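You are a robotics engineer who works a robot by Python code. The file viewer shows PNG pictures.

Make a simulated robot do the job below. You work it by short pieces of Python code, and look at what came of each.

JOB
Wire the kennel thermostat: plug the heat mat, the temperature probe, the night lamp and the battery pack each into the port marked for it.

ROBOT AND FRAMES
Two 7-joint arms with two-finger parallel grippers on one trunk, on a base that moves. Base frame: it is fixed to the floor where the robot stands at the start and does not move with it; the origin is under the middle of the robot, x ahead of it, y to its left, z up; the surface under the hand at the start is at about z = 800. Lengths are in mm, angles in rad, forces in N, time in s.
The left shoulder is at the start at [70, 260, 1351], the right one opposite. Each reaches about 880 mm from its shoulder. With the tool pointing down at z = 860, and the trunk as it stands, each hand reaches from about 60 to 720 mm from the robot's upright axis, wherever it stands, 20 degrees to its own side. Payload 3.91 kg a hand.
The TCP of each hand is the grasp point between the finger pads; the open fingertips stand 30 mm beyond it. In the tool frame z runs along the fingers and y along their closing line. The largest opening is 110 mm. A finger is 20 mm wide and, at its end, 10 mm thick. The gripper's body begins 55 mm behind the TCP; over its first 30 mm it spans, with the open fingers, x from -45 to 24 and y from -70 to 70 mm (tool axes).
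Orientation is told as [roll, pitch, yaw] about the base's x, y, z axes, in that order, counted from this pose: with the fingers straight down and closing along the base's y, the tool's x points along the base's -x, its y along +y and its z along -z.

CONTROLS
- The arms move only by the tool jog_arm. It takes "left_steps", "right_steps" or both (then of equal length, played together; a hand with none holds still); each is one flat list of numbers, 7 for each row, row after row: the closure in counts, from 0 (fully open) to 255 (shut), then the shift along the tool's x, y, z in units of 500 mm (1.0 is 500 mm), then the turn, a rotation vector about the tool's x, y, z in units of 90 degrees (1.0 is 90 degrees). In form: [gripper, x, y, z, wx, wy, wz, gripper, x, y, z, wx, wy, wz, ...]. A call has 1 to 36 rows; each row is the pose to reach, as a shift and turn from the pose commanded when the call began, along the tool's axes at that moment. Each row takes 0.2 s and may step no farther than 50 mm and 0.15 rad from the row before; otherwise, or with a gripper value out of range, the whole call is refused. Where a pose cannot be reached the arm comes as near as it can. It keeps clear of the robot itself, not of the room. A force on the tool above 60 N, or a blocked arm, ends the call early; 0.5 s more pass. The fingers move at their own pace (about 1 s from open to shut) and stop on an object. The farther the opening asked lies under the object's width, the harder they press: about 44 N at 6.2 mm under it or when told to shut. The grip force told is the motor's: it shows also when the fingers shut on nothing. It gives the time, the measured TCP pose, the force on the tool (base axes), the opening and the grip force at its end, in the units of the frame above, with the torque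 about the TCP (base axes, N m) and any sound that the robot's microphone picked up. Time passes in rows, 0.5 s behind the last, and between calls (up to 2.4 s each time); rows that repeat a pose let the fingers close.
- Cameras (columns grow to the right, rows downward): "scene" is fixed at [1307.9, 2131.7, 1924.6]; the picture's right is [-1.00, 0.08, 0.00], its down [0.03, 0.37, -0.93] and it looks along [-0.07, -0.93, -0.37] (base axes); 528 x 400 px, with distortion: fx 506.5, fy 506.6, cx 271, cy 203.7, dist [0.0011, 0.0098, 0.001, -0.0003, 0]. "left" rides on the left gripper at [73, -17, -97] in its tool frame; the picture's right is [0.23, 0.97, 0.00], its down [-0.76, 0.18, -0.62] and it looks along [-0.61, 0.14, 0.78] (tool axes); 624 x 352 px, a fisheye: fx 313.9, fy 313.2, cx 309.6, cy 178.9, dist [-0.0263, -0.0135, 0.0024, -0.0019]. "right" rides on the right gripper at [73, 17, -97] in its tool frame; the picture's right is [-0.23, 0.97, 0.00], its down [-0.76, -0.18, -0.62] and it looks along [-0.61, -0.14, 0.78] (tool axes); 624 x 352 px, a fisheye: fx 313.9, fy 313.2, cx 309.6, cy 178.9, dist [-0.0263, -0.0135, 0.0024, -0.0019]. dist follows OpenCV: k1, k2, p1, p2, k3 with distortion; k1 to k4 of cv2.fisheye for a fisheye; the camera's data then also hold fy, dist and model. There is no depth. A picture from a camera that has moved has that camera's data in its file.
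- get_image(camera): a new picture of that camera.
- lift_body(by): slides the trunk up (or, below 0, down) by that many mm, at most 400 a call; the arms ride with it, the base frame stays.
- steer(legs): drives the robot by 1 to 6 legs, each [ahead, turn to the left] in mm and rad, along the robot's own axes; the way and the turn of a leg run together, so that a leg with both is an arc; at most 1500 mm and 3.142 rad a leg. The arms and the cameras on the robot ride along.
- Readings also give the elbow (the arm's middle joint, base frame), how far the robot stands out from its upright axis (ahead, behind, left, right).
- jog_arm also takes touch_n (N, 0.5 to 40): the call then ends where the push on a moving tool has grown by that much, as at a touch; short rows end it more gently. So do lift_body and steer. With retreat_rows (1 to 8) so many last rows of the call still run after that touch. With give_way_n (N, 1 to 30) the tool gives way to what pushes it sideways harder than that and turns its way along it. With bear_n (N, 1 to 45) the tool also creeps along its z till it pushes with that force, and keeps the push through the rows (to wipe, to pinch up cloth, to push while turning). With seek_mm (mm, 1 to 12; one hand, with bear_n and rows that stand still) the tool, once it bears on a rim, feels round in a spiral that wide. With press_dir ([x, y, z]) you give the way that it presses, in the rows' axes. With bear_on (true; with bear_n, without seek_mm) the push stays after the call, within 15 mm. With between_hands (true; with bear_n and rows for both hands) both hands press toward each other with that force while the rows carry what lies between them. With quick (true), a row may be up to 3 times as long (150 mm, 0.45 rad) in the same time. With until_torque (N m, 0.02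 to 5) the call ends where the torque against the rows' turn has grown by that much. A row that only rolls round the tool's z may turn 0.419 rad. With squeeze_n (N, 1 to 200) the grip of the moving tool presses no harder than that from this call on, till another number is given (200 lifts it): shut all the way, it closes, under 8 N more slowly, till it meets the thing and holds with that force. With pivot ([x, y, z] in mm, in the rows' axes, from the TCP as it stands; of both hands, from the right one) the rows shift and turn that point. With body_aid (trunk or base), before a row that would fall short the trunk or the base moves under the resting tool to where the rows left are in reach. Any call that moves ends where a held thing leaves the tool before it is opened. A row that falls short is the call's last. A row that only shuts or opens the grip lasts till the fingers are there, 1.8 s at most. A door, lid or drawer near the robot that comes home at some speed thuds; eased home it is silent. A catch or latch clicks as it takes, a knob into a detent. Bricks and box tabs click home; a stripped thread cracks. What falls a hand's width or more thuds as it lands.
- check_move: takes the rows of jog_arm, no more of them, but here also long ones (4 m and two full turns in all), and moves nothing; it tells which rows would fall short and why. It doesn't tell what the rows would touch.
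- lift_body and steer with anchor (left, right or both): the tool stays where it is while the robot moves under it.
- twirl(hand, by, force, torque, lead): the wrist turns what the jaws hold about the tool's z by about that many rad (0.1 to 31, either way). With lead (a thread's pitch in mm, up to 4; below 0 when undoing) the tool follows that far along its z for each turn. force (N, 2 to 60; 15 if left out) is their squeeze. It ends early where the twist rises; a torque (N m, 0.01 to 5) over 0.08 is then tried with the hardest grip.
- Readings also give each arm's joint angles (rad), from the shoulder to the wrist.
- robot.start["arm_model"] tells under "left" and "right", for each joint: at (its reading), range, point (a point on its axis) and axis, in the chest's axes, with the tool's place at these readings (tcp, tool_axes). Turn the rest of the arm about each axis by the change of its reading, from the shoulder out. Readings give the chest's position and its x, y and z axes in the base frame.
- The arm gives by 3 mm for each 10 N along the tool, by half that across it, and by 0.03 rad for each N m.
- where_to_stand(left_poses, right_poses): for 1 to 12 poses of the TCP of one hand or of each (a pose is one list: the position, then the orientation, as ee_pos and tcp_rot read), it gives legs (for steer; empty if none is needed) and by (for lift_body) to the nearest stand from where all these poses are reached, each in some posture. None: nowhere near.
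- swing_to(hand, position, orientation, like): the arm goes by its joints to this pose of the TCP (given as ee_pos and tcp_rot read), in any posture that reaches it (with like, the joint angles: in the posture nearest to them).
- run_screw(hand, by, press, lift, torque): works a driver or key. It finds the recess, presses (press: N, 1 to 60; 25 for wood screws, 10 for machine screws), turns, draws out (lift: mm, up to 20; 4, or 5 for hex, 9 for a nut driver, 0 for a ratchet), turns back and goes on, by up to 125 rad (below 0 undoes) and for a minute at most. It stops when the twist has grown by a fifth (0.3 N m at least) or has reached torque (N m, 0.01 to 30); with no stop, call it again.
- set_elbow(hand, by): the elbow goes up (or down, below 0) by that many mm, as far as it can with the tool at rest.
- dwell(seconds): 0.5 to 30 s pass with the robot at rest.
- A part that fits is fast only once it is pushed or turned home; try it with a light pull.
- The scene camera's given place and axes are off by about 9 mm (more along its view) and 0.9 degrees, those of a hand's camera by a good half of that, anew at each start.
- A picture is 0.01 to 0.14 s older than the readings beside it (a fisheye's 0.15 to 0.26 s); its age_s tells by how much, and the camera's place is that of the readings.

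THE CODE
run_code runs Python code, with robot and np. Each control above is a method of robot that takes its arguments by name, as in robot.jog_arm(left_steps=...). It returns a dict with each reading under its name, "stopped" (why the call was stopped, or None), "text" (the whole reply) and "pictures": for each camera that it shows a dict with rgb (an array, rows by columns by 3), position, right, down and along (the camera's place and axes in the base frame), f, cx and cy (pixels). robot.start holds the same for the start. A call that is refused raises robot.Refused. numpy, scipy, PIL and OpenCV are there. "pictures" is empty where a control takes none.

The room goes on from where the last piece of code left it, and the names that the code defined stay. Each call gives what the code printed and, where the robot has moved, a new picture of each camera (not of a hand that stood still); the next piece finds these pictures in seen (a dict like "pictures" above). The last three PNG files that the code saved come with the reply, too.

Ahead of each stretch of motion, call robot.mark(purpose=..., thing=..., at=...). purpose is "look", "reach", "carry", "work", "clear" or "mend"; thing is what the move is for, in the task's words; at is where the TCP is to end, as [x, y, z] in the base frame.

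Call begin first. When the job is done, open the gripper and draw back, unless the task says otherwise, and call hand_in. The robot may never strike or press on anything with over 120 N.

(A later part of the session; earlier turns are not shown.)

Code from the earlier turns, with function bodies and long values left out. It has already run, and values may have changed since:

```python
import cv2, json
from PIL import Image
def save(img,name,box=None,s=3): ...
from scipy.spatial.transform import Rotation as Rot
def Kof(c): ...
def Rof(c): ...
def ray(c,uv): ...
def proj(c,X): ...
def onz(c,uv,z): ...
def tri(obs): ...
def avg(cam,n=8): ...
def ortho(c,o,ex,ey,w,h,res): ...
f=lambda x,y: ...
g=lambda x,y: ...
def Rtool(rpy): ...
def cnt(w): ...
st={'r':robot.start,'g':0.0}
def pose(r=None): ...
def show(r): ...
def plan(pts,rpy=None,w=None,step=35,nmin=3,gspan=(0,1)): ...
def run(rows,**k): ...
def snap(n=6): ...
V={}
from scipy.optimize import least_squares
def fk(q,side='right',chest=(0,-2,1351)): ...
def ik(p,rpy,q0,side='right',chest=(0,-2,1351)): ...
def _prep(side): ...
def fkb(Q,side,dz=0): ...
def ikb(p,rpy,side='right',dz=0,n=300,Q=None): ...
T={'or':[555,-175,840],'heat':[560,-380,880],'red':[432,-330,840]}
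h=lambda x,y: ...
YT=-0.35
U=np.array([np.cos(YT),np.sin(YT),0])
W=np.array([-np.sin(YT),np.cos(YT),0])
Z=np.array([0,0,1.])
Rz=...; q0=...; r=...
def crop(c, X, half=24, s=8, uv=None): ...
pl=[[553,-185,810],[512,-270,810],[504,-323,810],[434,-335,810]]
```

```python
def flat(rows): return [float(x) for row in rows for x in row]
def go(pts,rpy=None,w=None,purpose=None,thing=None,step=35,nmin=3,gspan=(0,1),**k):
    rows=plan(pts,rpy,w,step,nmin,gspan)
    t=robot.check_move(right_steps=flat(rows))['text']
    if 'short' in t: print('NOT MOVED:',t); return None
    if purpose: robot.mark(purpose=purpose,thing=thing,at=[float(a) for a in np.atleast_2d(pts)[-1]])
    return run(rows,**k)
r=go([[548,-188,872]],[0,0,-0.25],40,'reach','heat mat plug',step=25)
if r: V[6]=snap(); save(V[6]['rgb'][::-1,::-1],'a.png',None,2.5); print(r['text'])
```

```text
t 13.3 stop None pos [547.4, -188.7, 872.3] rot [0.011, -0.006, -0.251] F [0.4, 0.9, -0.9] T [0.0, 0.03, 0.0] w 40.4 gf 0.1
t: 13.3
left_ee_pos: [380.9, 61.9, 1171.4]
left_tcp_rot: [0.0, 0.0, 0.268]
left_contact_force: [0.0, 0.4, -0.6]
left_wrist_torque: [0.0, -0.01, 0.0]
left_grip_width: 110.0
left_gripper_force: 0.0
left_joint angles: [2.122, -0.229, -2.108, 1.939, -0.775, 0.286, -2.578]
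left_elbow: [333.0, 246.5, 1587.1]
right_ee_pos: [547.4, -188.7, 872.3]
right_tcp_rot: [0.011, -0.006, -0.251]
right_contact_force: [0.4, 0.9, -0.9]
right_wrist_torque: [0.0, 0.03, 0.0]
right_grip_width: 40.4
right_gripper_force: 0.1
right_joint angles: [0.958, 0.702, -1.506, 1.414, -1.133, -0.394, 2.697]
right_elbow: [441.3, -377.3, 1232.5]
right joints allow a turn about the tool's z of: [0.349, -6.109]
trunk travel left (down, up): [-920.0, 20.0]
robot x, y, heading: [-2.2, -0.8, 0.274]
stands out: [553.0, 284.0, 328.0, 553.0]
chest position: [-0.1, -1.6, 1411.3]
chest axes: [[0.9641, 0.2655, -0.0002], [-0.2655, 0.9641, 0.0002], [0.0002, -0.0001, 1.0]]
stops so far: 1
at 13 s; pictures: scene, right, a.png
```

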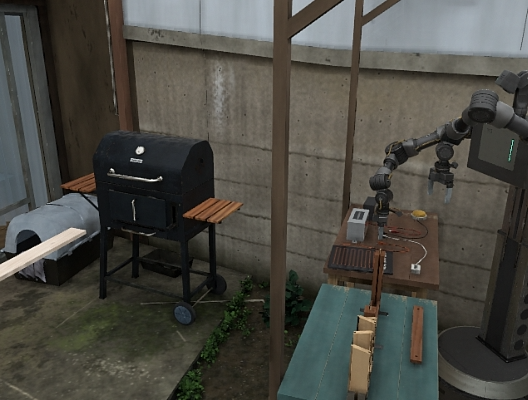

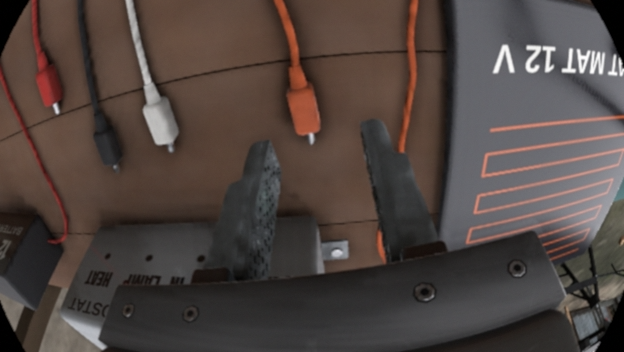

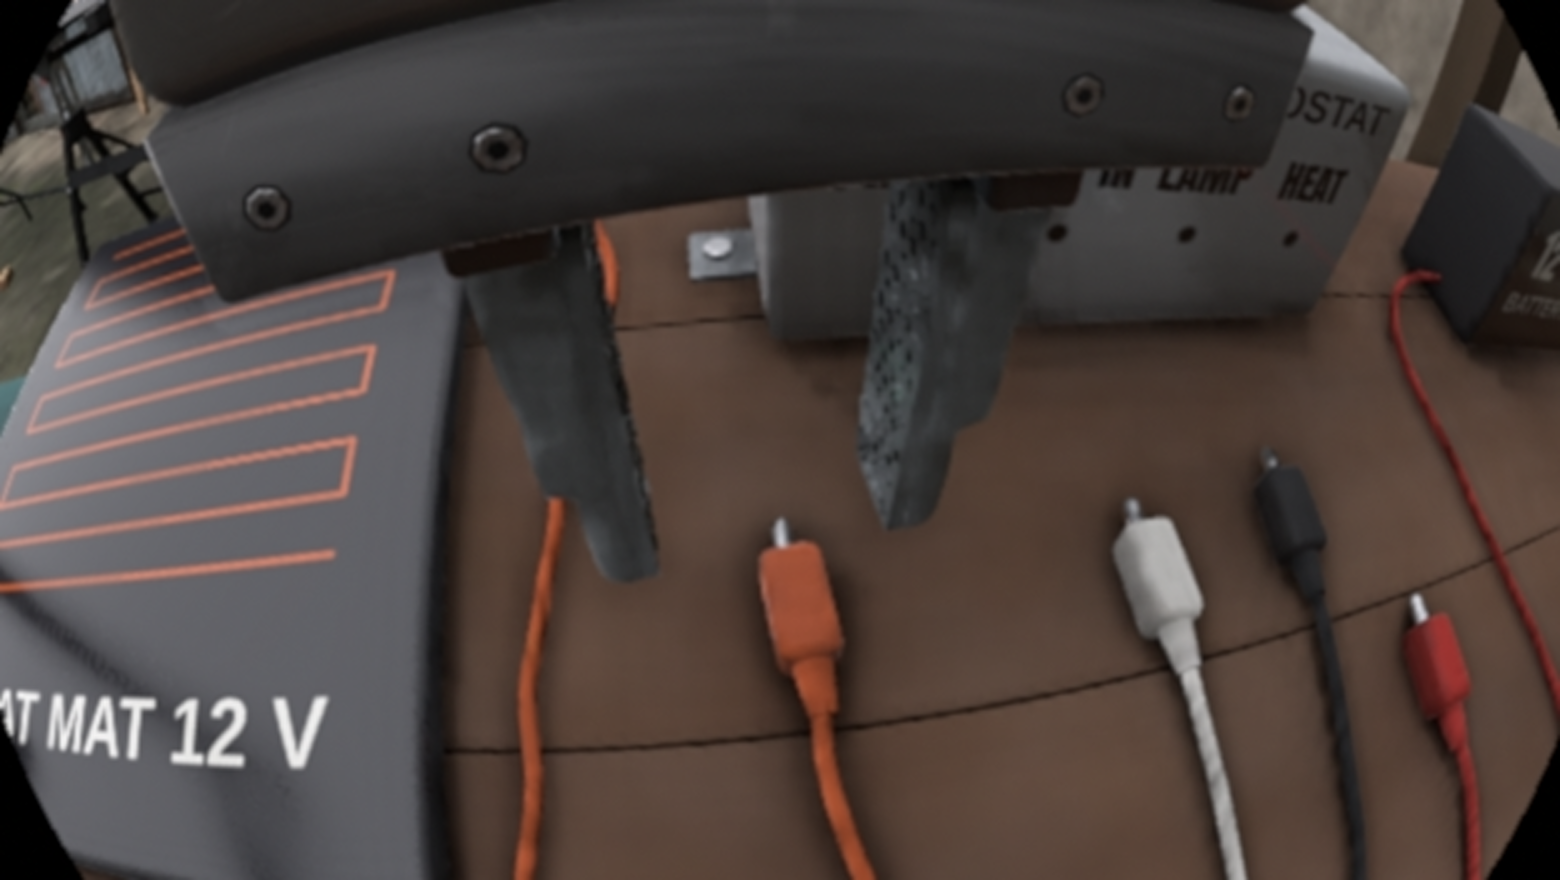

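```python
def toolcam(c,d=np.zeros(6)):
    t=dict(c); R=Rot.from_rotvec(d[3:]).as_matrix()@Rot.from_rotvec([-0.4792,-0.6034,1.7238]).as_matrix()
    t['position']=np.array([73.2,17.1,-97.1])+d[:3]; t['right'],t['down'],t['along']=R.T; return t
ims=[]
for k in (5,6):
    row=[]
    for sg in (1,-1):
        w=V[k]['w']; tc=toolcam(V[k]); print(k,sg,proj(tc,[[10,sg*w/2,30],[-10,sg*w/2,30],[10,sg*(w/2+10),30]]).tolist())
        row.append(crop(tc,[0,sg*(w/2+3),27],30,10))
    ims.append(np.hstack(row))
Image.fromarray(np.vstack(ims)).save('a.png')
Image.fromarray(np.hstack([crop(V[6],p,42,8) for p in pl[:2]])).save('b.png')
```

```text
5 1 [[422.17733423626845, 95.68755317643647], [423.90540285121654, 132.41498812517787], [441.99378722168586, 92.81002315921353]]
5 -1 [[197.21386425017357, 142.03812238103282], [212.4880528325325, 172.95451162003977], [180.79864790783304, 146.41172262406644]]
6 1 [[348.3181426895623, 108.18538423950424], [355.05754550337736, 144.64525117513605], [370.04100882712777, 104.22858284904656]]
6 -1 [[262.23022448683, 126.09897995316345], [274.5274006194194, 160.14323490219866], [242.38477448668453, 130.7375085108326]]
at 13 s; pictures: a.png, b.png
```

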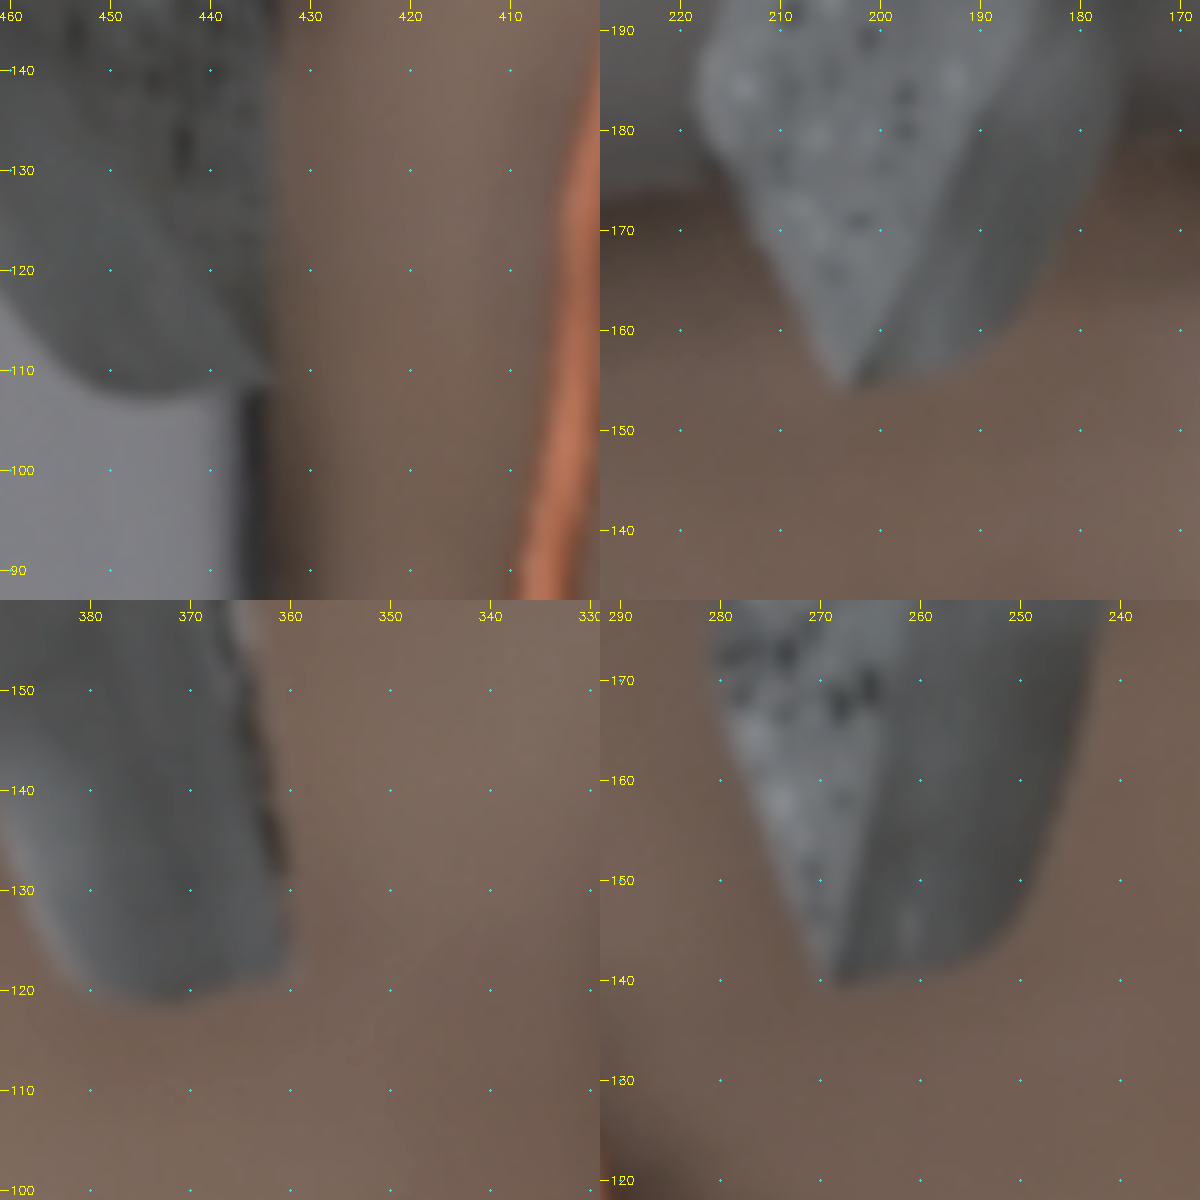

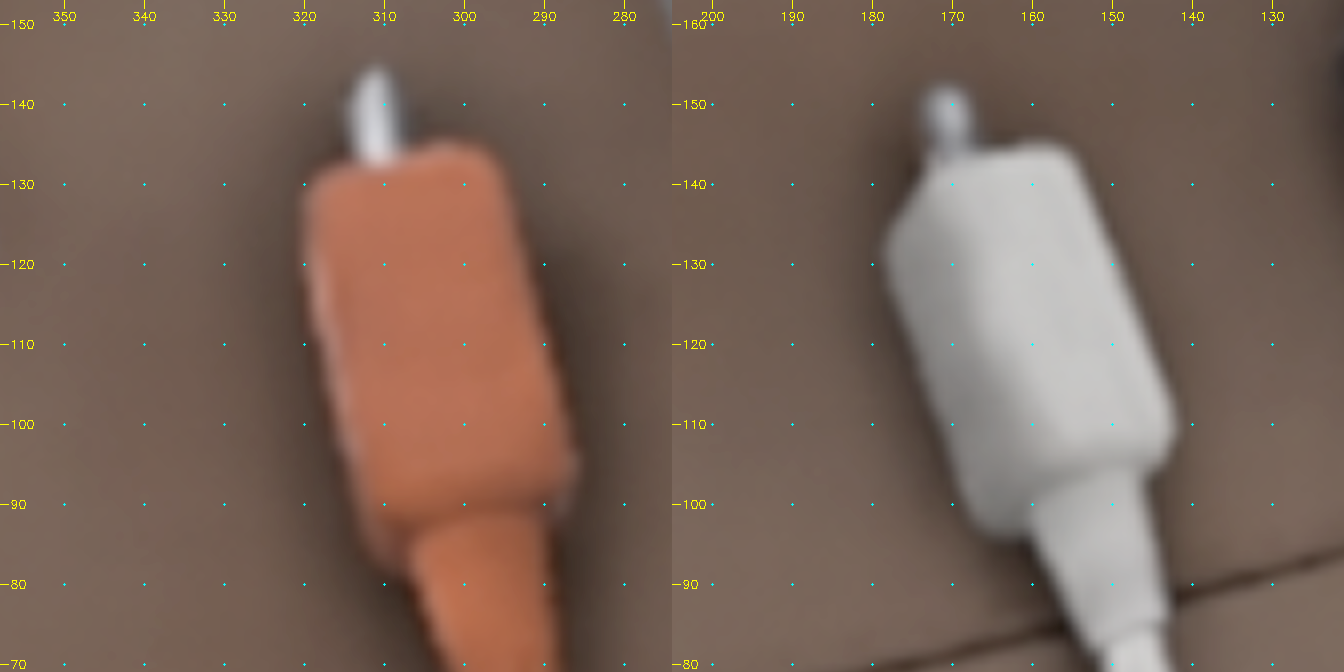

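```python
def blob(c,uv,sign=-1,r=5):
    g=cv2.cvtColor(c['rgb'],cv2.COLOR_RGB2GRAY).astype(np.float32); uv=np.array(uv,float)
    for it in range(5):
        p=cv2.getRectSubPix(g,(2*r+3,2*r+3),(float(uv[0]),float(uv[1]))); yy,xx=np.mgrid[-r-1:r+2,-r-1:r+2]; d=np.hypot(xx,yy)
        bg=np.median(p[(d>r-0.5)&(d<r+1.2)]); w=sign*(p-bg)*(d<=r); w=np.maximum(w-0.3*w.max(),0)
        uv=uv+np.array([(w*xx).sum(),(w*yy).sum()])/w.sum()
    return uv
OBS=[]
def add(name,k,uv,sig=0.8,bl=0,r=5):
    if bl: uv=blob(V[k],uv,bl,r); sig=0.3 if bl<0 else 0.6
    OBS.append((name,k,np.array(uv,float),sig))
for k,d in {1:dict(heat=(677,415),lamp=(563,428),vin=(455,440)),2:dict(heat=(688,498),lamp=(589,509),vin=(493,518)),3:dict(heat=(441,795),lamp=(376,822),vin=(316,845),probe=(263,865)),4:dict(heat=(775,766),lamp=(683,787),vin=(595,803),probe=(511,816)),5:dict(probe=(799,401),vin=(923,393)),6:dict(vin=(1057,233),lamp=(1186,234),heat=(1290,238))}.items():
    for n,p in d.items(): add(n,k,h(*p),bl=-1,r=5 if k in(1,5,6) else 4)
for n,d in dict(scrR={1:(782,377),2:(780,453),3:(518,716),4:(850,688)},scrL={5:(672,382),6:(716,246)},
  tO={1:(288,624),2:(347,676),5:(704,612),6:(780,517)},tW={1:(474,629),2:(516,681),5:(962,602),6:(1130,499)},tB={1:(609,597),2:(633,652),5:(1092,559),6:(1266,448)},tR={1:(713,732),2:(722,769),5:(1209,678),6:(1415,594)},
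  matNR={1:(146,795),2:(215,827),5:(472,866)},matFR={4:(334,654),5:(490,257)},line={1:(115,626),2:(180,674),5:(394,630),6:(334,554)},
  dispNR={1:(633,255),2:(649,369),3:(353,721),4:(722,679)},dispFR={2:(645,290),3:(339,646),4:(703,586)},dispNL={3:(196,789),4:(467,731),5:(826,217)},
  batFL={1:(1000,221),2:(973,322),3:(607,575),4:(1023,558),5:(1354,226)},batNR={1:(1328,322),2:(1273,408),3:(926,545),4:(1314,577),5:(1546,329)}).items():
    for k,p in d.items(): add(n,k,h(*p))
for n,p in dict(scrR=(998,438),tR=(1161,221),tB=(1176,322),tW=(1249,324),tO=(1338,358),batFL=(877,520),batNR=(597,375),dispNR=(1137,532),dispFR=(1113,589),line=(1430,384),heat=(1110,426)).items(): add(n,0,f(*p),1.0)
FING=[(110,1,1,(433.5,109)),(110,-1,1,(203.2,154)),(40.2,1,1,(359.3,121.3)),(40.2,-1,1,(269.3,139)),(110,-1,-1,(218.8,183)),(40.2,-1,-1,(281.3,172))]
def meas_tool(c):
    tc=toolcam(c); Rt2=Rof(c)@Rof(tc).T; p2=c['position']-Rt2@tc['position']
    return (p2+c['tcp'])/2, Rot.from_matrix([Rt2,c['Rt']]).mean().as_matrix()
def mkcam(c,d,e=np.zeros(6)):
    if 'mt' not in c: c['mt']=meas_tool(c)
    p,R=c['mt']; p=p+e[:3]; R=Rot.from_rotvec(e[3:]).as_matrix()@R; tc=toolcam(c,d); o=dict(c)
    o['position']=p+R@tc['position']; o['right'],o['down'],o['along']=(R@np.array([tc['right'],tc['down'],tc['along']]).T).T; o['p']=p;o['R']=R; return o
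def BA():
    global D,PT,C
    ks=sorted({o[1] for o in OBS}); ns=sorted({o[0] for o in OBS})
    X0=np.array([tri([(V[k],uv) for n2,k,uv,s in OBS if n2==n])[0] for n in ns])
    by={k:[o for o in OBS if o[1]==k] for k in ks}
    def F(x):
        d=x[:6]; xa=x[6]; E=x[7:7+6*len(ks)].reshape(-1,6); X=x[7+6*len(ks):].reshape(-1,3); res=[d[:3]/4,d[3:]/0.008,[(xa-10)/1]]
        tc=toolcam(V[0],d)
        res.append(((proj(tc,[[sx*xa,sg*w/2,30] for w,sg,sx,uv in FING])-np.array([a[3] for a in FING]))/0.6).ravel())
        for k,e in zip(ks,E):
            c=mkcam(V[k],d,e); o=by[k]
            res+= [e[:3]/0.8,e[3:]/0.002,((proj(c,X[[ns.index(a[0]) for a in o]])-np.array([a[2] for a in o]))/np.array([[a[3]] for a in o])).ravel()]
        return np.concatenate(res)
    s=least_squares(F,np.r_[np.zeros(6),10,np.zeros(6*len(ks)),X0.ravel()],loss='soft_l1',x_scale='jac',max_nfev=30)
    D=s.x[:6]; E=s.x[7:7+6*len(ks)].reshape(-1,6); PT=dict(zip(ns,s.x[7+6*len(ks):].reshape(-1,3))); C={k:mkcam(V[k],D,e) for k,e in zip(ks,E)}
    sd=np.sqrt(np.diag(np.linalg.inv(s.jac.T@s.jac)))
    print('D',D[:3],D[3:]*1000,'sd',sd[:3],sd[3:6]*1000,'xa',s.x[6],'rms',np.sqrt(np.mean(s.fun**2)),'fing',s.fun[7:19])
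    for k,e in zip(ks,E): print(k,e[:3],e[3:]*1000)
    for n in ns: print(n,PT[n],np.array([PT[n]@U,PT[n]@W]))
BA()
```

```text
D [ 3.28 -1.69  5.89] [10.13  4.34  3.44] sd [0.67 0.58 0.53] [3.1  4.11 2.97] xa 9.57954312547527 rms 0.5605834520797289 fing [ 0.06 -0.27 -0.09  0.1  -1.82  0.24  1.6  -0.26 -1.12  1.22  1.22 -0.74]
0 [ 0.25 -0.34 -0.25] [-1.73 -0.06  0.02]
1 [0.76 0.98 0.59] [ 0.93 -0.79  0.96]
2 [-0.47 -0.08  0.55] [-0.26  0.21  0.58]
3 [-0.23 -0.5  -0.  ] [-0.88  0.58  0.32]
4 [-0.09  1.42 -0.11] [ 1.07  0.52 -0.71]
5 [-0.14 -1.03 -0.57] [ 1.05 -0.63 -2.22]
6 [ 0.06  0.13 -0.11] [-0.03  0.17 -0.09]
batFL [ 552.64 -534.92  887.99] [ 702.56 -312.99]
batNR [ 437.   -643.09  886.28] [ 631.02 -454.26]
dispFR [ 626.97 -405.05  904.29] [ 727.85 -165.51]
dispNL [ 627.54 -276.92  902.43] [684.45 -44.95]
dispNR [ 583.87 -388.5   902.08] [ 681.68 -164.74]
heat [ 560.72 -388.96  836.81] [ 660.09 -173.11]
lamp [ 577.28 -346.01  837.17] [ 660.93 -127.08]
line [600.94 -93.75 813.06] [596.65 117.99]
matFR [ 796.09 -177.67  806.58] [808.75 106.08]
matNR [515.24 -91.95 801.61] [515.53  90.3 ]
probe [ 610.05 -260.05  837.9 ] [662.24 -35.1 ]
scrL [ 671.77 -231.8   802.  ] [710.53  12.61]
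scrR [ 586.31 -451.25  800.72] [ 705.5  -222.85]
tB [ 516.44 -335.95  805.91] [ 600.32 -138.5 ]
tO [ 564.29 -199.56  808.05] [598.51   6.04]
tR [ 450.15 -346.89  805.04] [ 541.8 -171.5]
tW [ 526.59 -281.12  806.82] [591.06 -83.51]
vin [ 593.94 -303.02  837.37] [661.83 -80.99]
at 13 s; pictures: none, as the robot has not moved
```

```python
YT=-0.369
U=np.array([np.cos(YT),np.sin(YT),0]);W=np.array([-np.sin(YT),np.cos(YT),0])
def dirs(y): return np.array([np.cos(y),np.sin(y),0]),np.array([-np.sin(y),np.cos(y),0])
def top(c,tip,yaw,z,s=8):
    a,b=dirs(yaw); o=np.array([tip[0],tip[1],z])+6*a+20*b
    im=ortho(c,o,-b,-a,40,64,s); im=(255*(im/255.)**0.7).astype(np.uint8)
    for i in range(0,60,5):
        cv2.putText(im,str(-i),(0,(6+i)*s+4),0,0.4,(255,255,0),1)
        for j in range(-15,16,5): cv2.circle(im,((20+j)*s,(6+i)*s),2 if j==0 else 1,(0,255,255),-1)
    return im
Image.fromarray(np.vstack([np.hstack([top(C[k],PT[n],y,PT[n][2]+6.5) for n,y in (('tO',-0.27),('tW',-0.37),('tB',-0.47),('tR',-0.40))]) for k in (6,1)])).save('a.png')
```

```text
at 13 s; pictures: a.png
```

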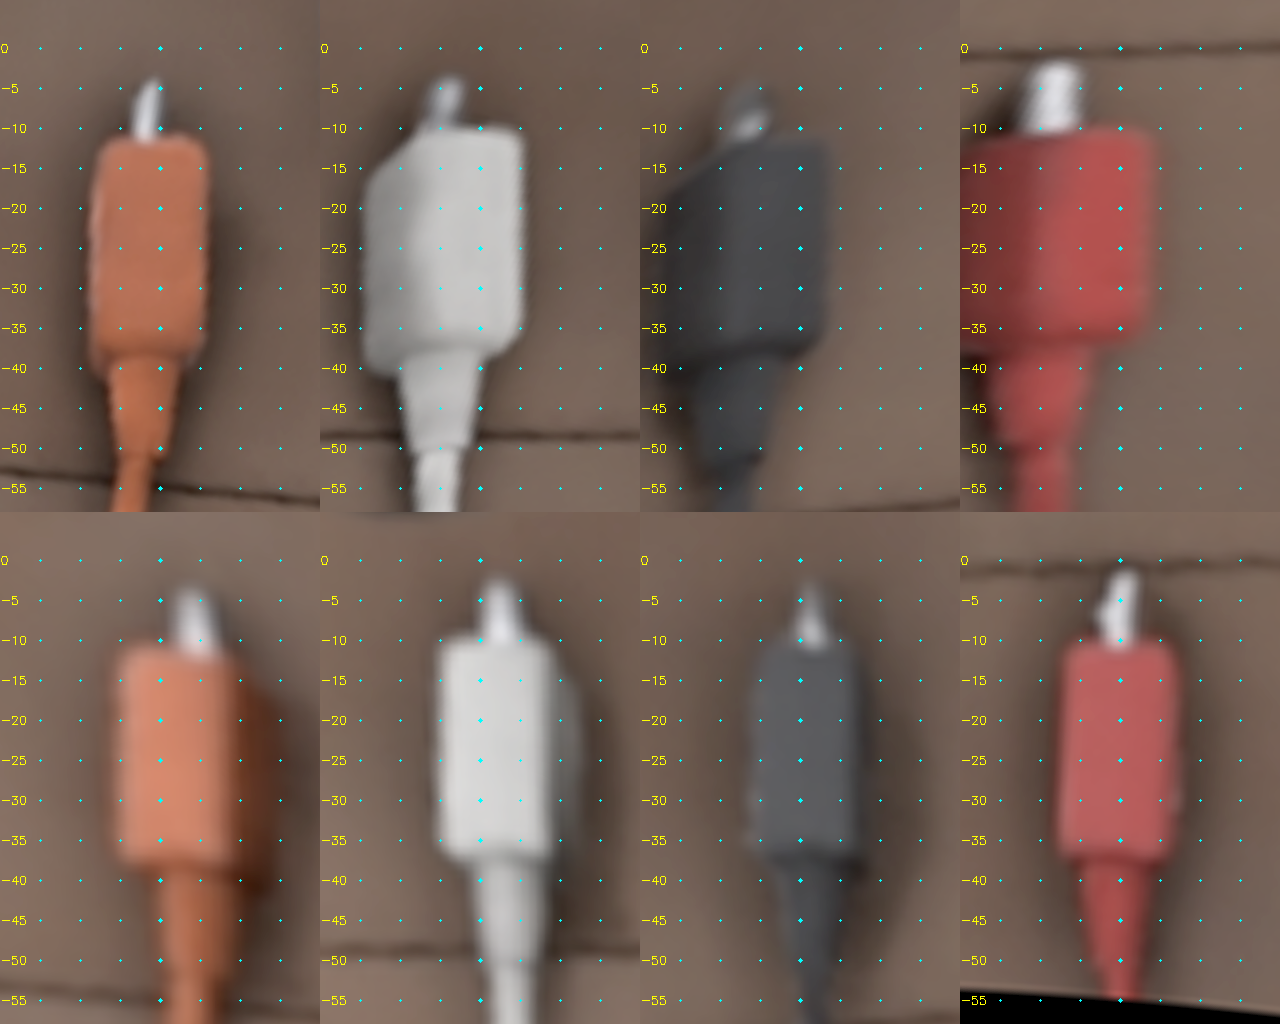

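```python
def pose(r=None):
    r=r or st['r']; return np.array(r['right_ee_pos'],float),Rtool(r['right_tcp_rot'])
a,b=dirs(-0.28); p=PT['tO']-26*a+0.4*b; p[2]=832
r=go([p+[0,0,14],p],[0.003,0,-0.28],32,'reach','heat mat plug',step=14)
V[7]=snap(); save(V[7]['rgb'][::-1,::-1],'a.png',(200,100,440,300),5)
print(r['text'][-300:])
```

```text
t 14.6 stop None pos [541.1, -190.3, 834.2] rot [0.002, 0.006, -0.277] F [0.2, 1.0, -0.5] T [-0.01, 0.01, 0.01] w 32.0 gf 0.0
 tool's z of: [0.524, -6.109]
trunk travel left (down, up): [-920.0, 20.0]
robot x, y, heading: [-2.2, -0.8, 0.274]
stands out: [545.0, 284.0, 328.0, 539.0]
chest position: [-0.1, -1.7, 1411.3]
chest axes: [[0.9641, 0.2655, -0.0001], [-0.2655, 0.9641, 0.0002], [0.0002, -0.0002, 1.0]]
stops so far: 1
at 15 s; pictures: scene, right, a.png
```

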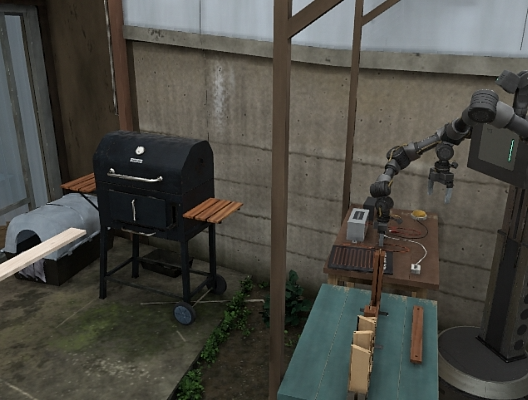

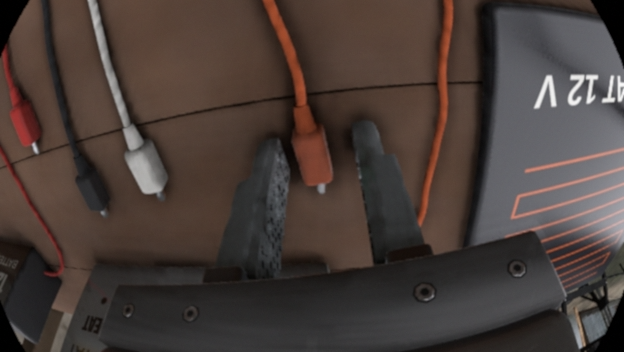

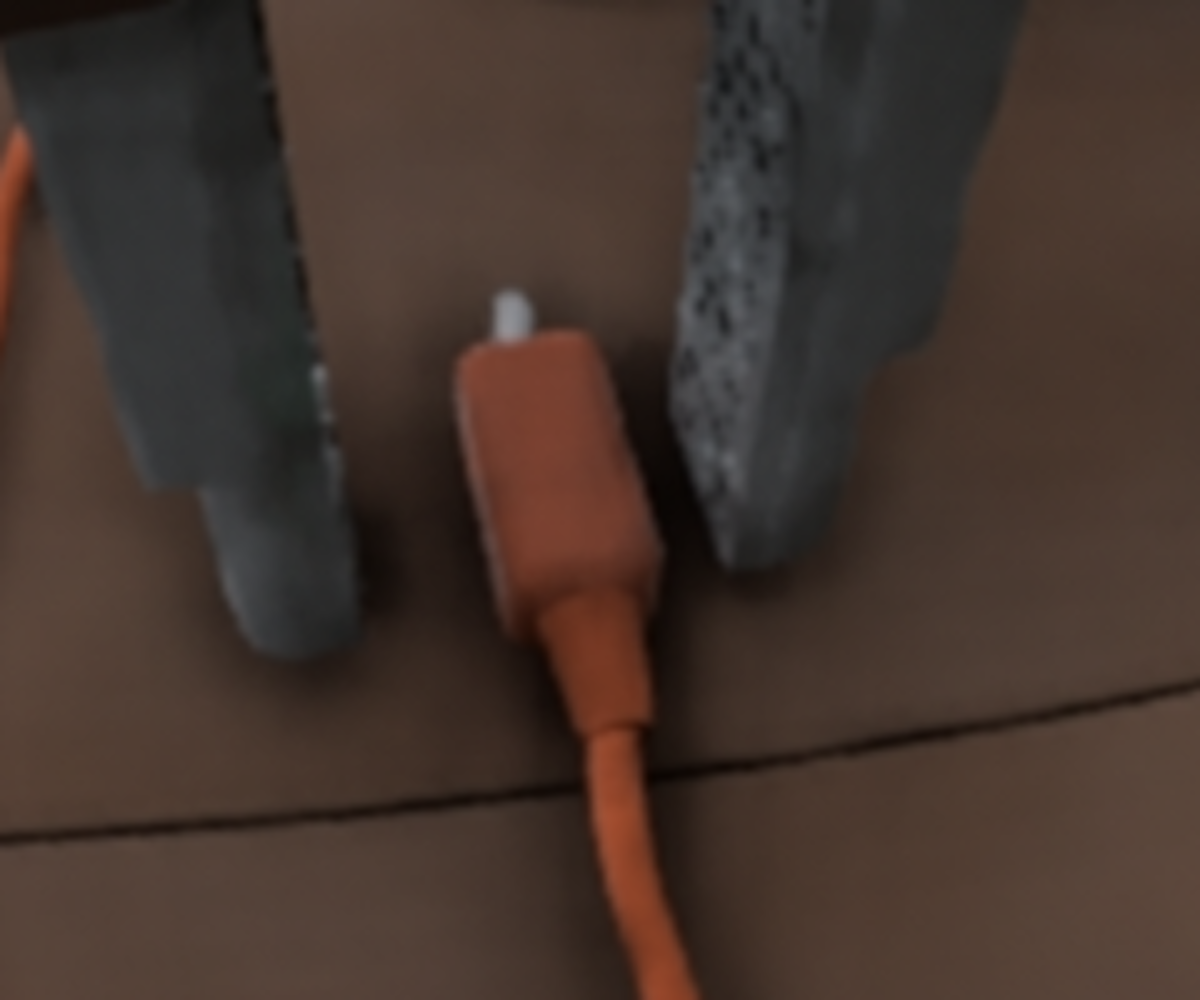

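```python
def hc(x,y,box=(200,100),s=5): return (623-((x+.5)/s-.5+box[0]),351-((y+.5)/s-.5+box[1]))
add('tO',7,hc(510,289)); add('heat',7,(104,301),bl=-1); add('tW',7,(163,200.5),1.2); add('tB',7,(106,217),1.2); add('tR',7,(38,154),1.2); add('line',7,(525,172),1.0)
FING+= [(32,1,1,hc(360,643)),(32,-1,1,hc(729,573))]
BA()
def rel(g,d=(0,0,0),rv=(0,0,0)):
    p0,Ra=pose(); return [g,*(Ra.T@np.array(d,float)/500),*(Ra.T@np.array(rv,float)/(np.pi/2))]
tipT=C[7]['R'].T@(PT['tO']-C[7]['p']); print('tip in tool',tipT)
d=-1*a+tipT[1]*b-2.3*Z
robot.mark(purpose='reach',thing='heat mat plug',at=[float(x) for x in pose()[0]+d])
r=run([rel(cnt(29),d),rel(cnt(24),d),rel(255,d),rel(255,d)])
V[8]=snap(); save(V[8]['rgb'][::-1,::-1],'a.png',(200,100,440,300),5)
```

```text
D [ 3.16 -1.44  6.15] [11.91  4.03  4.26] sd [0.64 0.53 0.56] [2.76 3.7  2.9 ] xa 9.599953964087884 rms 0.6224990200109102 fing [ 0.46 -0.47 -0.31 -0.03 -1.75  0.07  1.43 -0.4  -1.21  1.22  1.17 -0.7 ]
0 [ 0.2  -0.32 -0.27] [-1.85  0.05  0.18]
1 [0.74 0.76 0.54] [ 0.7  -0.76  1.08]
2 [-0.48 -0.18  0.51] [-0.43  0.24  0.61]
3 [-0.15 -0.45  0.07] [-0.77  0.39  0.36]
4 [-0.1   1.35 -0.11] [ 1.09  0.51 -0.74]
5 [-0.14 -1.24 -0.8 ] [ 1.03 -0.64 -2.1 ]
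6 [ 0.05 -0.17 -0.39] [-0.28  0.13 -0.06]
7 [0.01 0.56 0.36] [ 0.4   0.04 -0.42]
batFL [ 552.53 -535.35  888.12] [ 708.43 -300.03]
batNR [ 436.83 -643.27  886.74] [ 639.44 -442.41]
dispFR [ 627.06 -405.6   904.02] [ 731.14 -152.13]
dispNL [ 627.82 -277.46  901.91] [685.64 -32.34]
dispNR [ 583.96 -389.01  901.82] [ 684.96 -152.2 ]
heat [ 560.71 -389.55  836.7 ] [ 663.47 -161.09]
lamp [ 577.39 -346.63  836.85] [ 663.55 -115.04]
line [601.4  -94.19 812.07] [594.89 129.06]
matFR [ 796.57 -178.39  805.8 ] [807.29 120.93]
matNR [515.65 -92.34 800.48] [514.25  99.86]
probe [ 610.33 -260.66  837.31] [663.26 -22.98]
scrL [ 672.05 -232.44  801.42] [710.65  25.61]
scrR [ 586.25 -451.91  800.69] [ 709.78 -210.04]
tB [ 516.67 -336.62  805.36] [ 603.3  -127.61]
tO [ 564.51 -200.23  806.88] [598.73  16.85]
tR [ 450.28 -347.5   804.65] [ 545.31 -161.7 ]
tW [ 526.93 -281.75  806.04] [593.09 -72.73]
vin [ 594.12 -303.64  836.92] [663.65 -68.91]
tip in tool [-25.39  -3.67  26.7 ]
t 16.0 stop None pos [540.3, -193.4, 830.6] rot [0.004, 0.006, -0.285] F [-0.2, 1.1, 0.5] T [0.02, 0.03, -0.02] w 12.6 gf 44.0
at 16 s; pictures: scene, right, a.png
```

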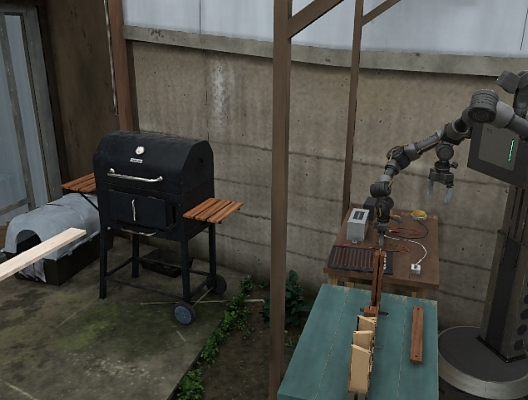

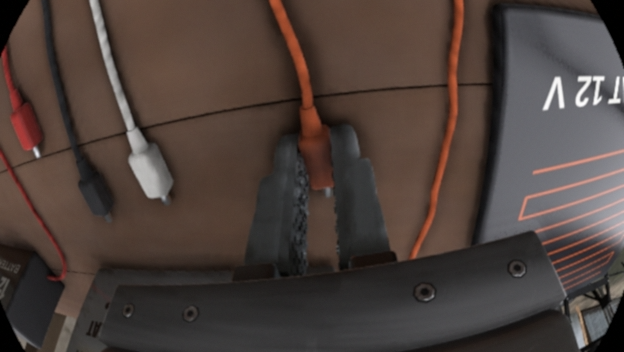

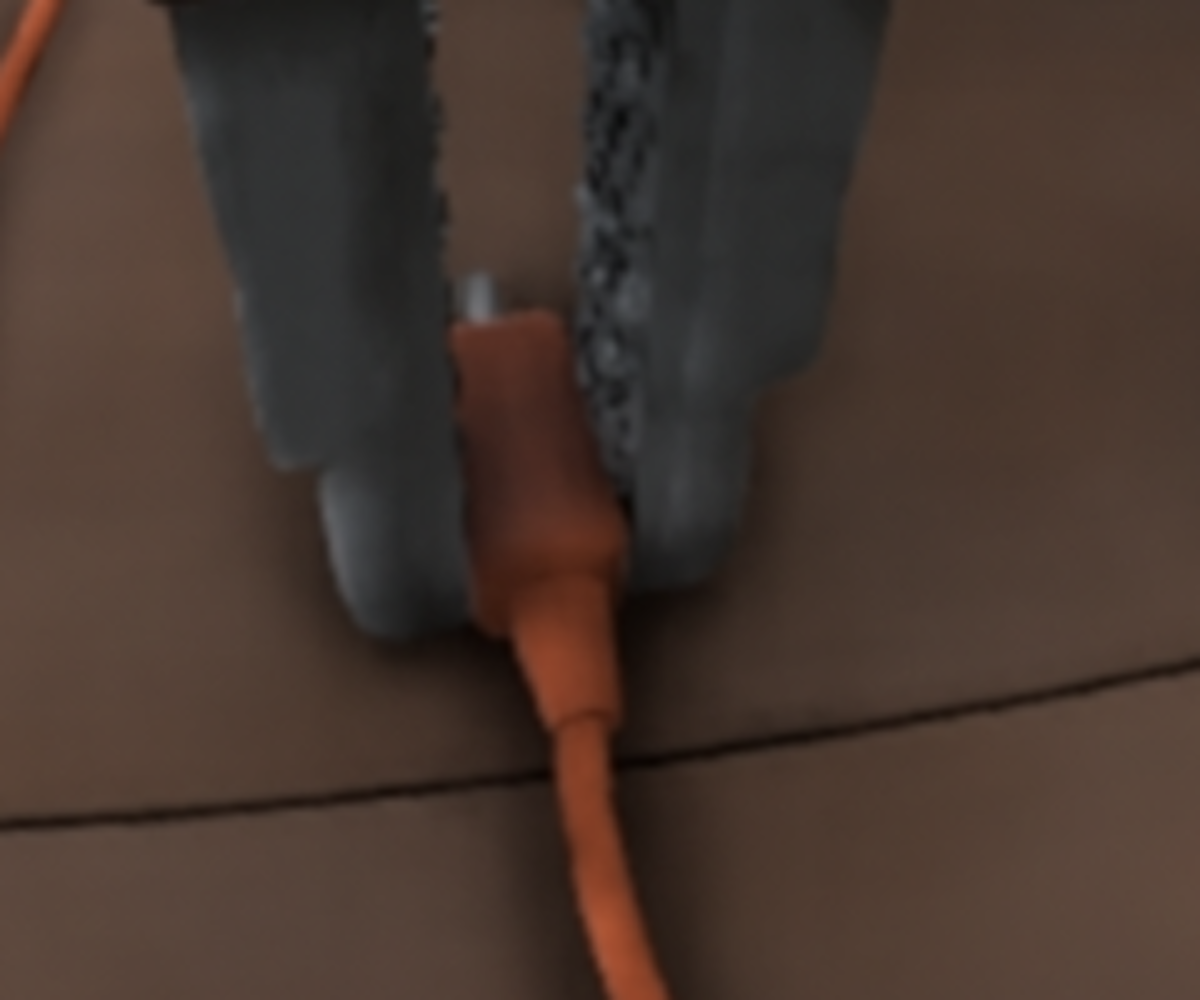

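```python
tc=toolcam(V[8],D); o,dd=ray(tc,hc(477,272)); print('y=0:',o-dd*o[1]/dd[1],' z=24.5:',o+dd*(24.5-o[2])/dd[2])
def uvz(u,v,z): return u*U+v*W+z*Z
def tf(p): p=np.array(p); return np.array([p@U,p@W,p[2]])
r=go([uvz(570,12,865),uvz(535,-60,895),uvz(530,-135,892),uvz(570,-157,872),uvz(622,-158,863)],[0.003,0.004,YT],None,'carry','heat mat plug',step=28)
if r:
    V[9]=snap(); save(V[9]['rgb'][::-1,::-1],'a.png',(200,60,440,260),5); print(tf(pose()[0]))
```

```text
y=0: [-20.95  -0.    18.89]  z=24.5: [-25.92  -0.8   24.5 ]
t 19.9 stop None pos [520.8, -373.7, 863.4] rot [-0.001, 0.004, -0.363] F [-0.3, 0.5, 0.4] T [0.02, -0.01, -0.02] w 12.6 gf 44.3
[ 620.53 -160.7   863.4 ]
at 20 s; pictures: scene, right, a.png
```

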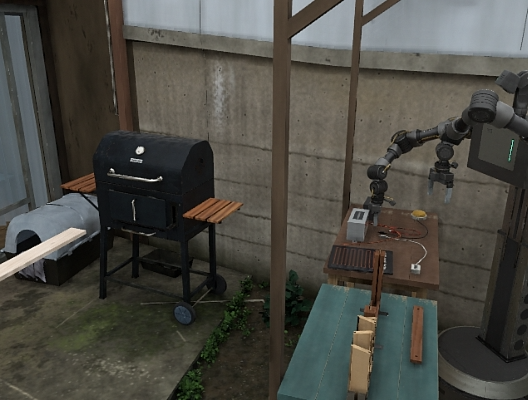

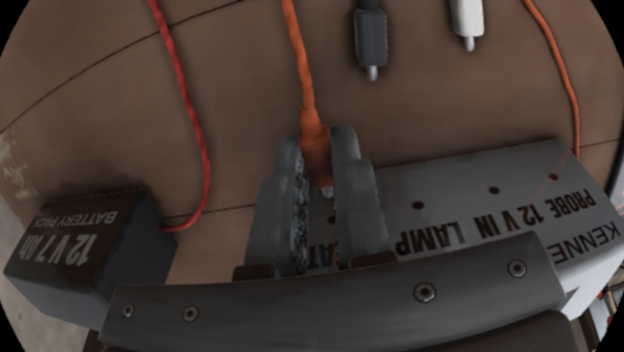

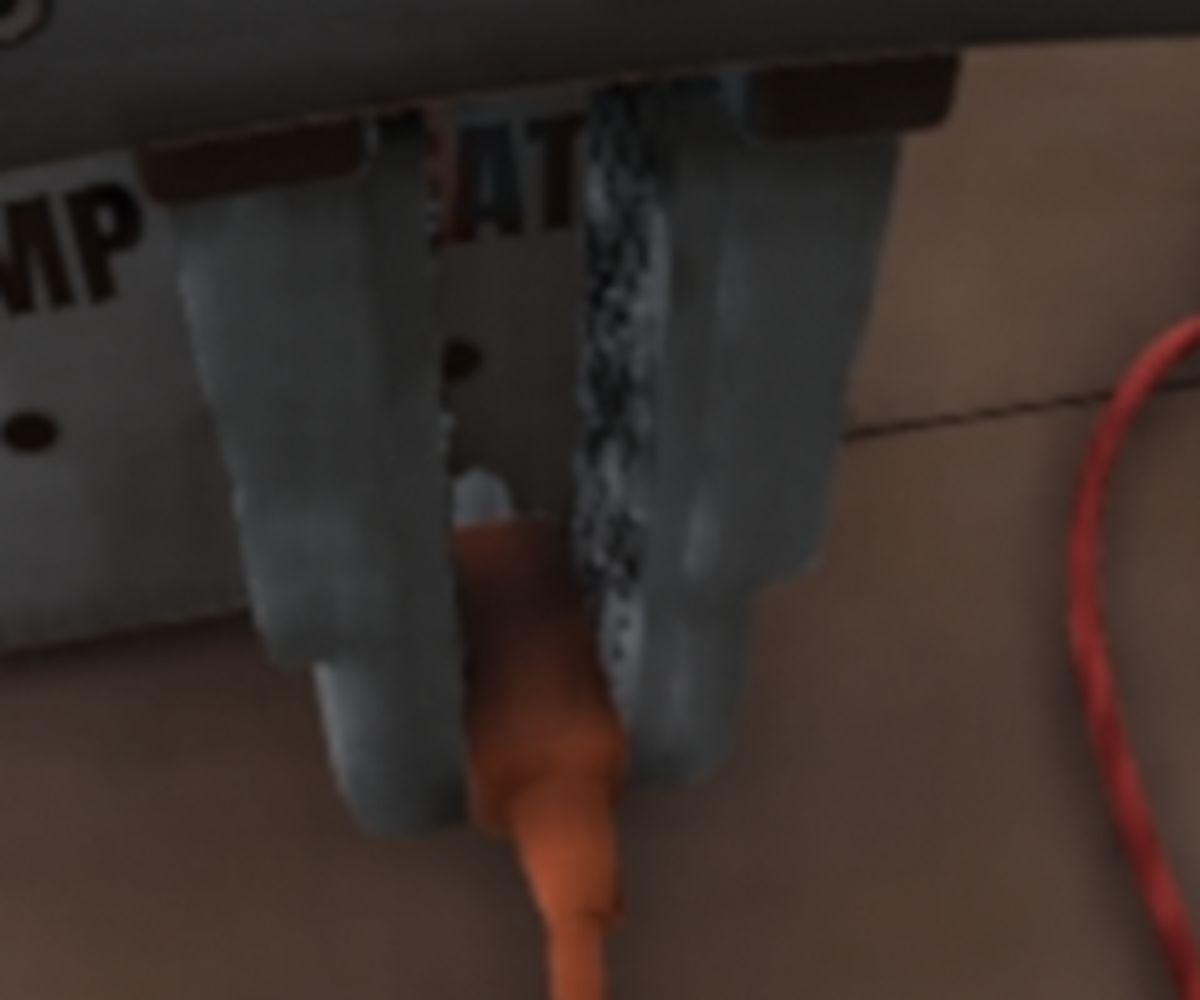

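```python
add('lamp',9,(418,205),bl=-1,r=8); add('vin',9,(494,190),bl=-1,r=8); add('probe',9,(554,177),bl=-1,r=7); add('heat',9,hc(455,360,(200,60)),0.6)
BA()
def intool(k,X): return C[k]['R'].T@(X-C[k]['p'])
print('hole in tool',intool(9,PT['heat']), 'normal in tool',C[9]['R'].T@U*100)
def bright(im,gain=1.8): return np.clip(im*gain,0,255).astype(np.uint8)
Image.fromarray(bright(np.hstack([crop(V[9],None,22,14,(327,204)),crop(V[8],None,22,14,(327,204)),crop(V[9],None,22,14,(418,205))]))).save('a.png')
save(avg('scene',4)['rgb'],'b.png',(320,180,450,290),8)
```

```text
D [ 3.21 -1.32  6.2 ] [12.63  3.6   4.56] sd [0.58 0.48 0.54] [2.46 3.16 2.65] xa 9.606319886391132 rms 0.6139019822921501 fing [ 0.46 -0.46 -0.31 -0.05 -1.79  0.08  1.38 -0.4  -1.17  1.2   1.16 -0.69]
0 [ 0.2  -0.27 -0.25] [-1.69  0.05  0.27]
1 [0.7  0.69 0.69] [ 0.68 -0.83  1.12]
2 [-0.51 -0.2   0.62] [-0.42  0.21  0.62]
3 [-0.13 -0.37  0.15] [-0.52  0.23  0.37]
4 [-0.13  1.36 -0.03] [ 1.18  0.52 -0.73]
5 [-0.14 -1.39 -0.7 ] [ 1.07 -0.67 -2.22]
6 [ 0.03 -0.33 -0.28] [-0.45  0.13 -0.12]
7 [-0.01  0.37  0.49] [ 0.23  0.03 -0.48]
9 [ 0.09  0.25 -0.7 ] [-0.09  0.19  0.05]
batFL [ 552.36 -535.35  888.55] [ 708.27 -300.09]
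batNR [ 436.69 -643.11  887.27] [ 639.26 -442.31]
dispFR [ 626.96 -405.73  904.25] [ 731.1  -152.29]
dispNL [ 627.78 -277.66  902.09] [685.67 -32.54]
dispNR [ 583.87 -389.13  902.07] [ 684.92 -152.34]
heat [ 560.62 -389.74  837.02] [ 663.46 -161.3 ]
lamp [ 577.32 -346.82  837.1 ] [ 663.55 -115.25]
line [601.51 -94.37 812.02] [595.06 128.93]
matFR [ 796.46 -178.73  806.04] [807.32 120.57]
matNR [515.75 -92.53 800.39] [514.41  99.72]
probe [ 610.36 -260.93  837.53] [663.39 -23.23]
scrL [ 672.17 -232.74  801.48] [710.87  25.36]
scrR [ 586.13 -452.07  801.08] [ 709.73 -210.23]
tB [ 516.62 -336.81  805.6 ] [ 603.32 -127.81]
tO [ 564.55 -200.46  806.94] [598.85  16.66]
tR [ 450.25 -347.67  804.89] [ 545.34 -161.87]
tW [ 526.91 -281.97  806.21] [593.15 -72.94]
vin [ 594.04 -303.81  837.17] [663.63 -69.1 ]
hole in tool [-42.92  -1.59  25.41] normal in tool [-100.     -0.61   -0.46]
at 20 s; pictures: a.png, b.png
```

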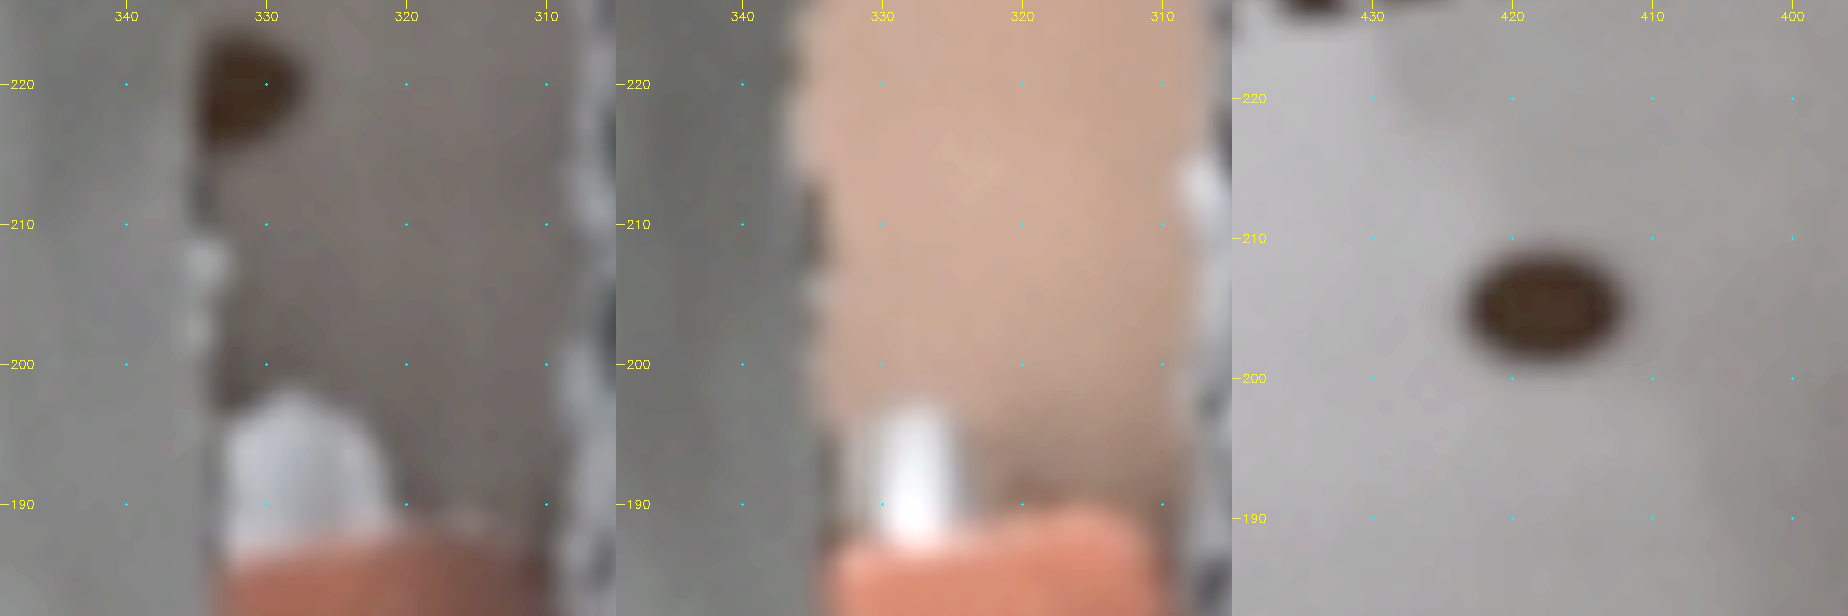

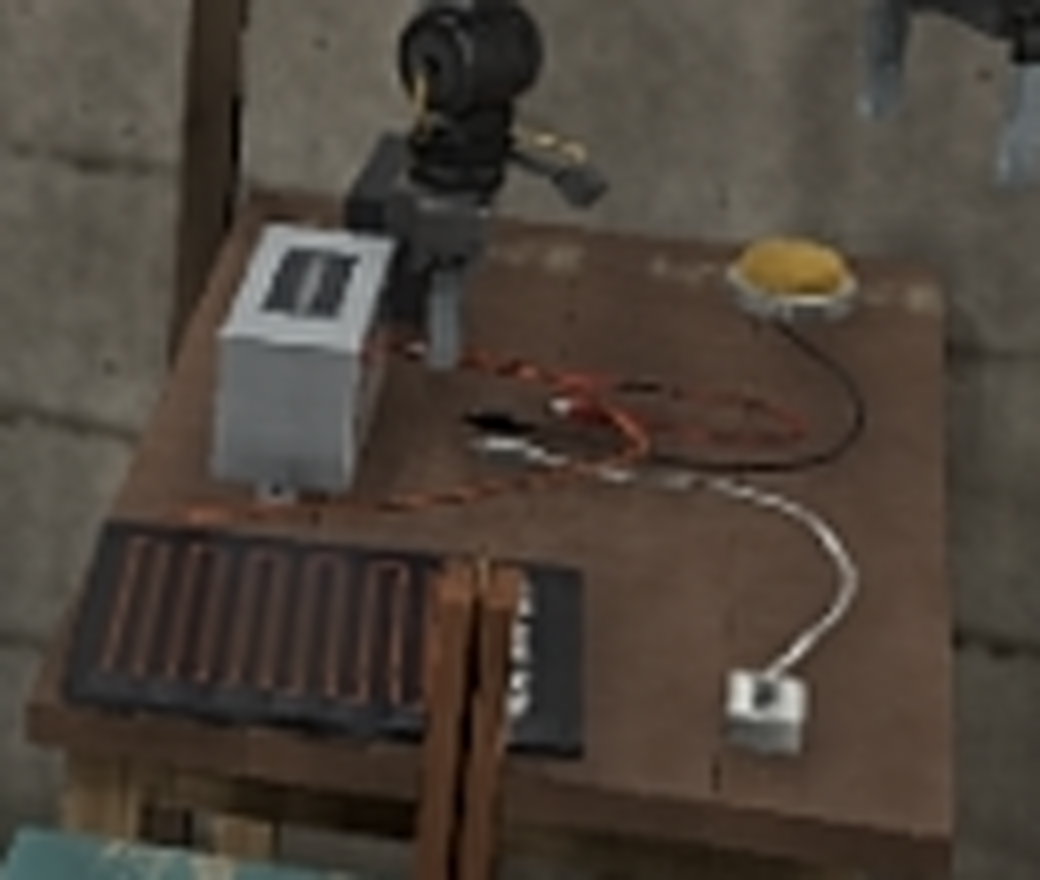

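```python
def loc(c,obs):
    # pose of one view from known points
    def F(e):
        m=mkcam(c,D,e); return np.r_[e[:3]/1.0,e[3:]/0.002,np.concatenate([(proj(m,PT[n])[0]-uv)/0.3 for n,uv in obs])]
    s=least_squares(F,np.zeros(6),loss='soft_l1',x_scale=[1,1,1,.002,.002,.002]); print('loc',s.x[:3],s.x[3:]*1e3,s.fun[6:]); return mkcam(c,D,s.x)
def holes(k,names,r=8):
    m=mkcam(V[k],D); C[k]=loc(V[k],[(n,blob(V[k],proj(m,PT[n])[0],-1,r)) for n in names]); return C[k]
def ease(d,n,rv=(0,0,0),g=None):
    g=st['g'] if g is None else g
    return [rel(g,np.array(d)*e,np.array(rv)*e) for e in [(3*t*t-2*t**3) for t in np.arange(1,n+1)/n]]
d=14.5*U-0.7*W+1.1*Z
robot.mark(purpose='carry',thing='heat mat plug',at=[float(x) for x in pose()[0]+d])
r=run(ease(d,4),touch_n=5)
V[10]=snap(); holes(10,['lamp','vin','probe']); print(intool(10,PT['heat']))
Image.fromarray(bright(crop(V[10],None,30,14,(327,196)))).save('a.png')
```

```text
t 21.2 stop None pos [534.6, -379.5, 863.8] rot [0.001, 0.004, -0.363] F [0.2, 0.4, 0.8] T [0.05, -0.01, 0.0] w 12.6 gf 44.0
loc [-0.59  0.46 -0.08] [ 0.35 -0.05  0.16] [ 0.08 -0.24 -0.42  0.18  0.47 -0.04]
[-28.98  -0.77  26.81]
at 21 s; pictures: scene, right, a.png
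```

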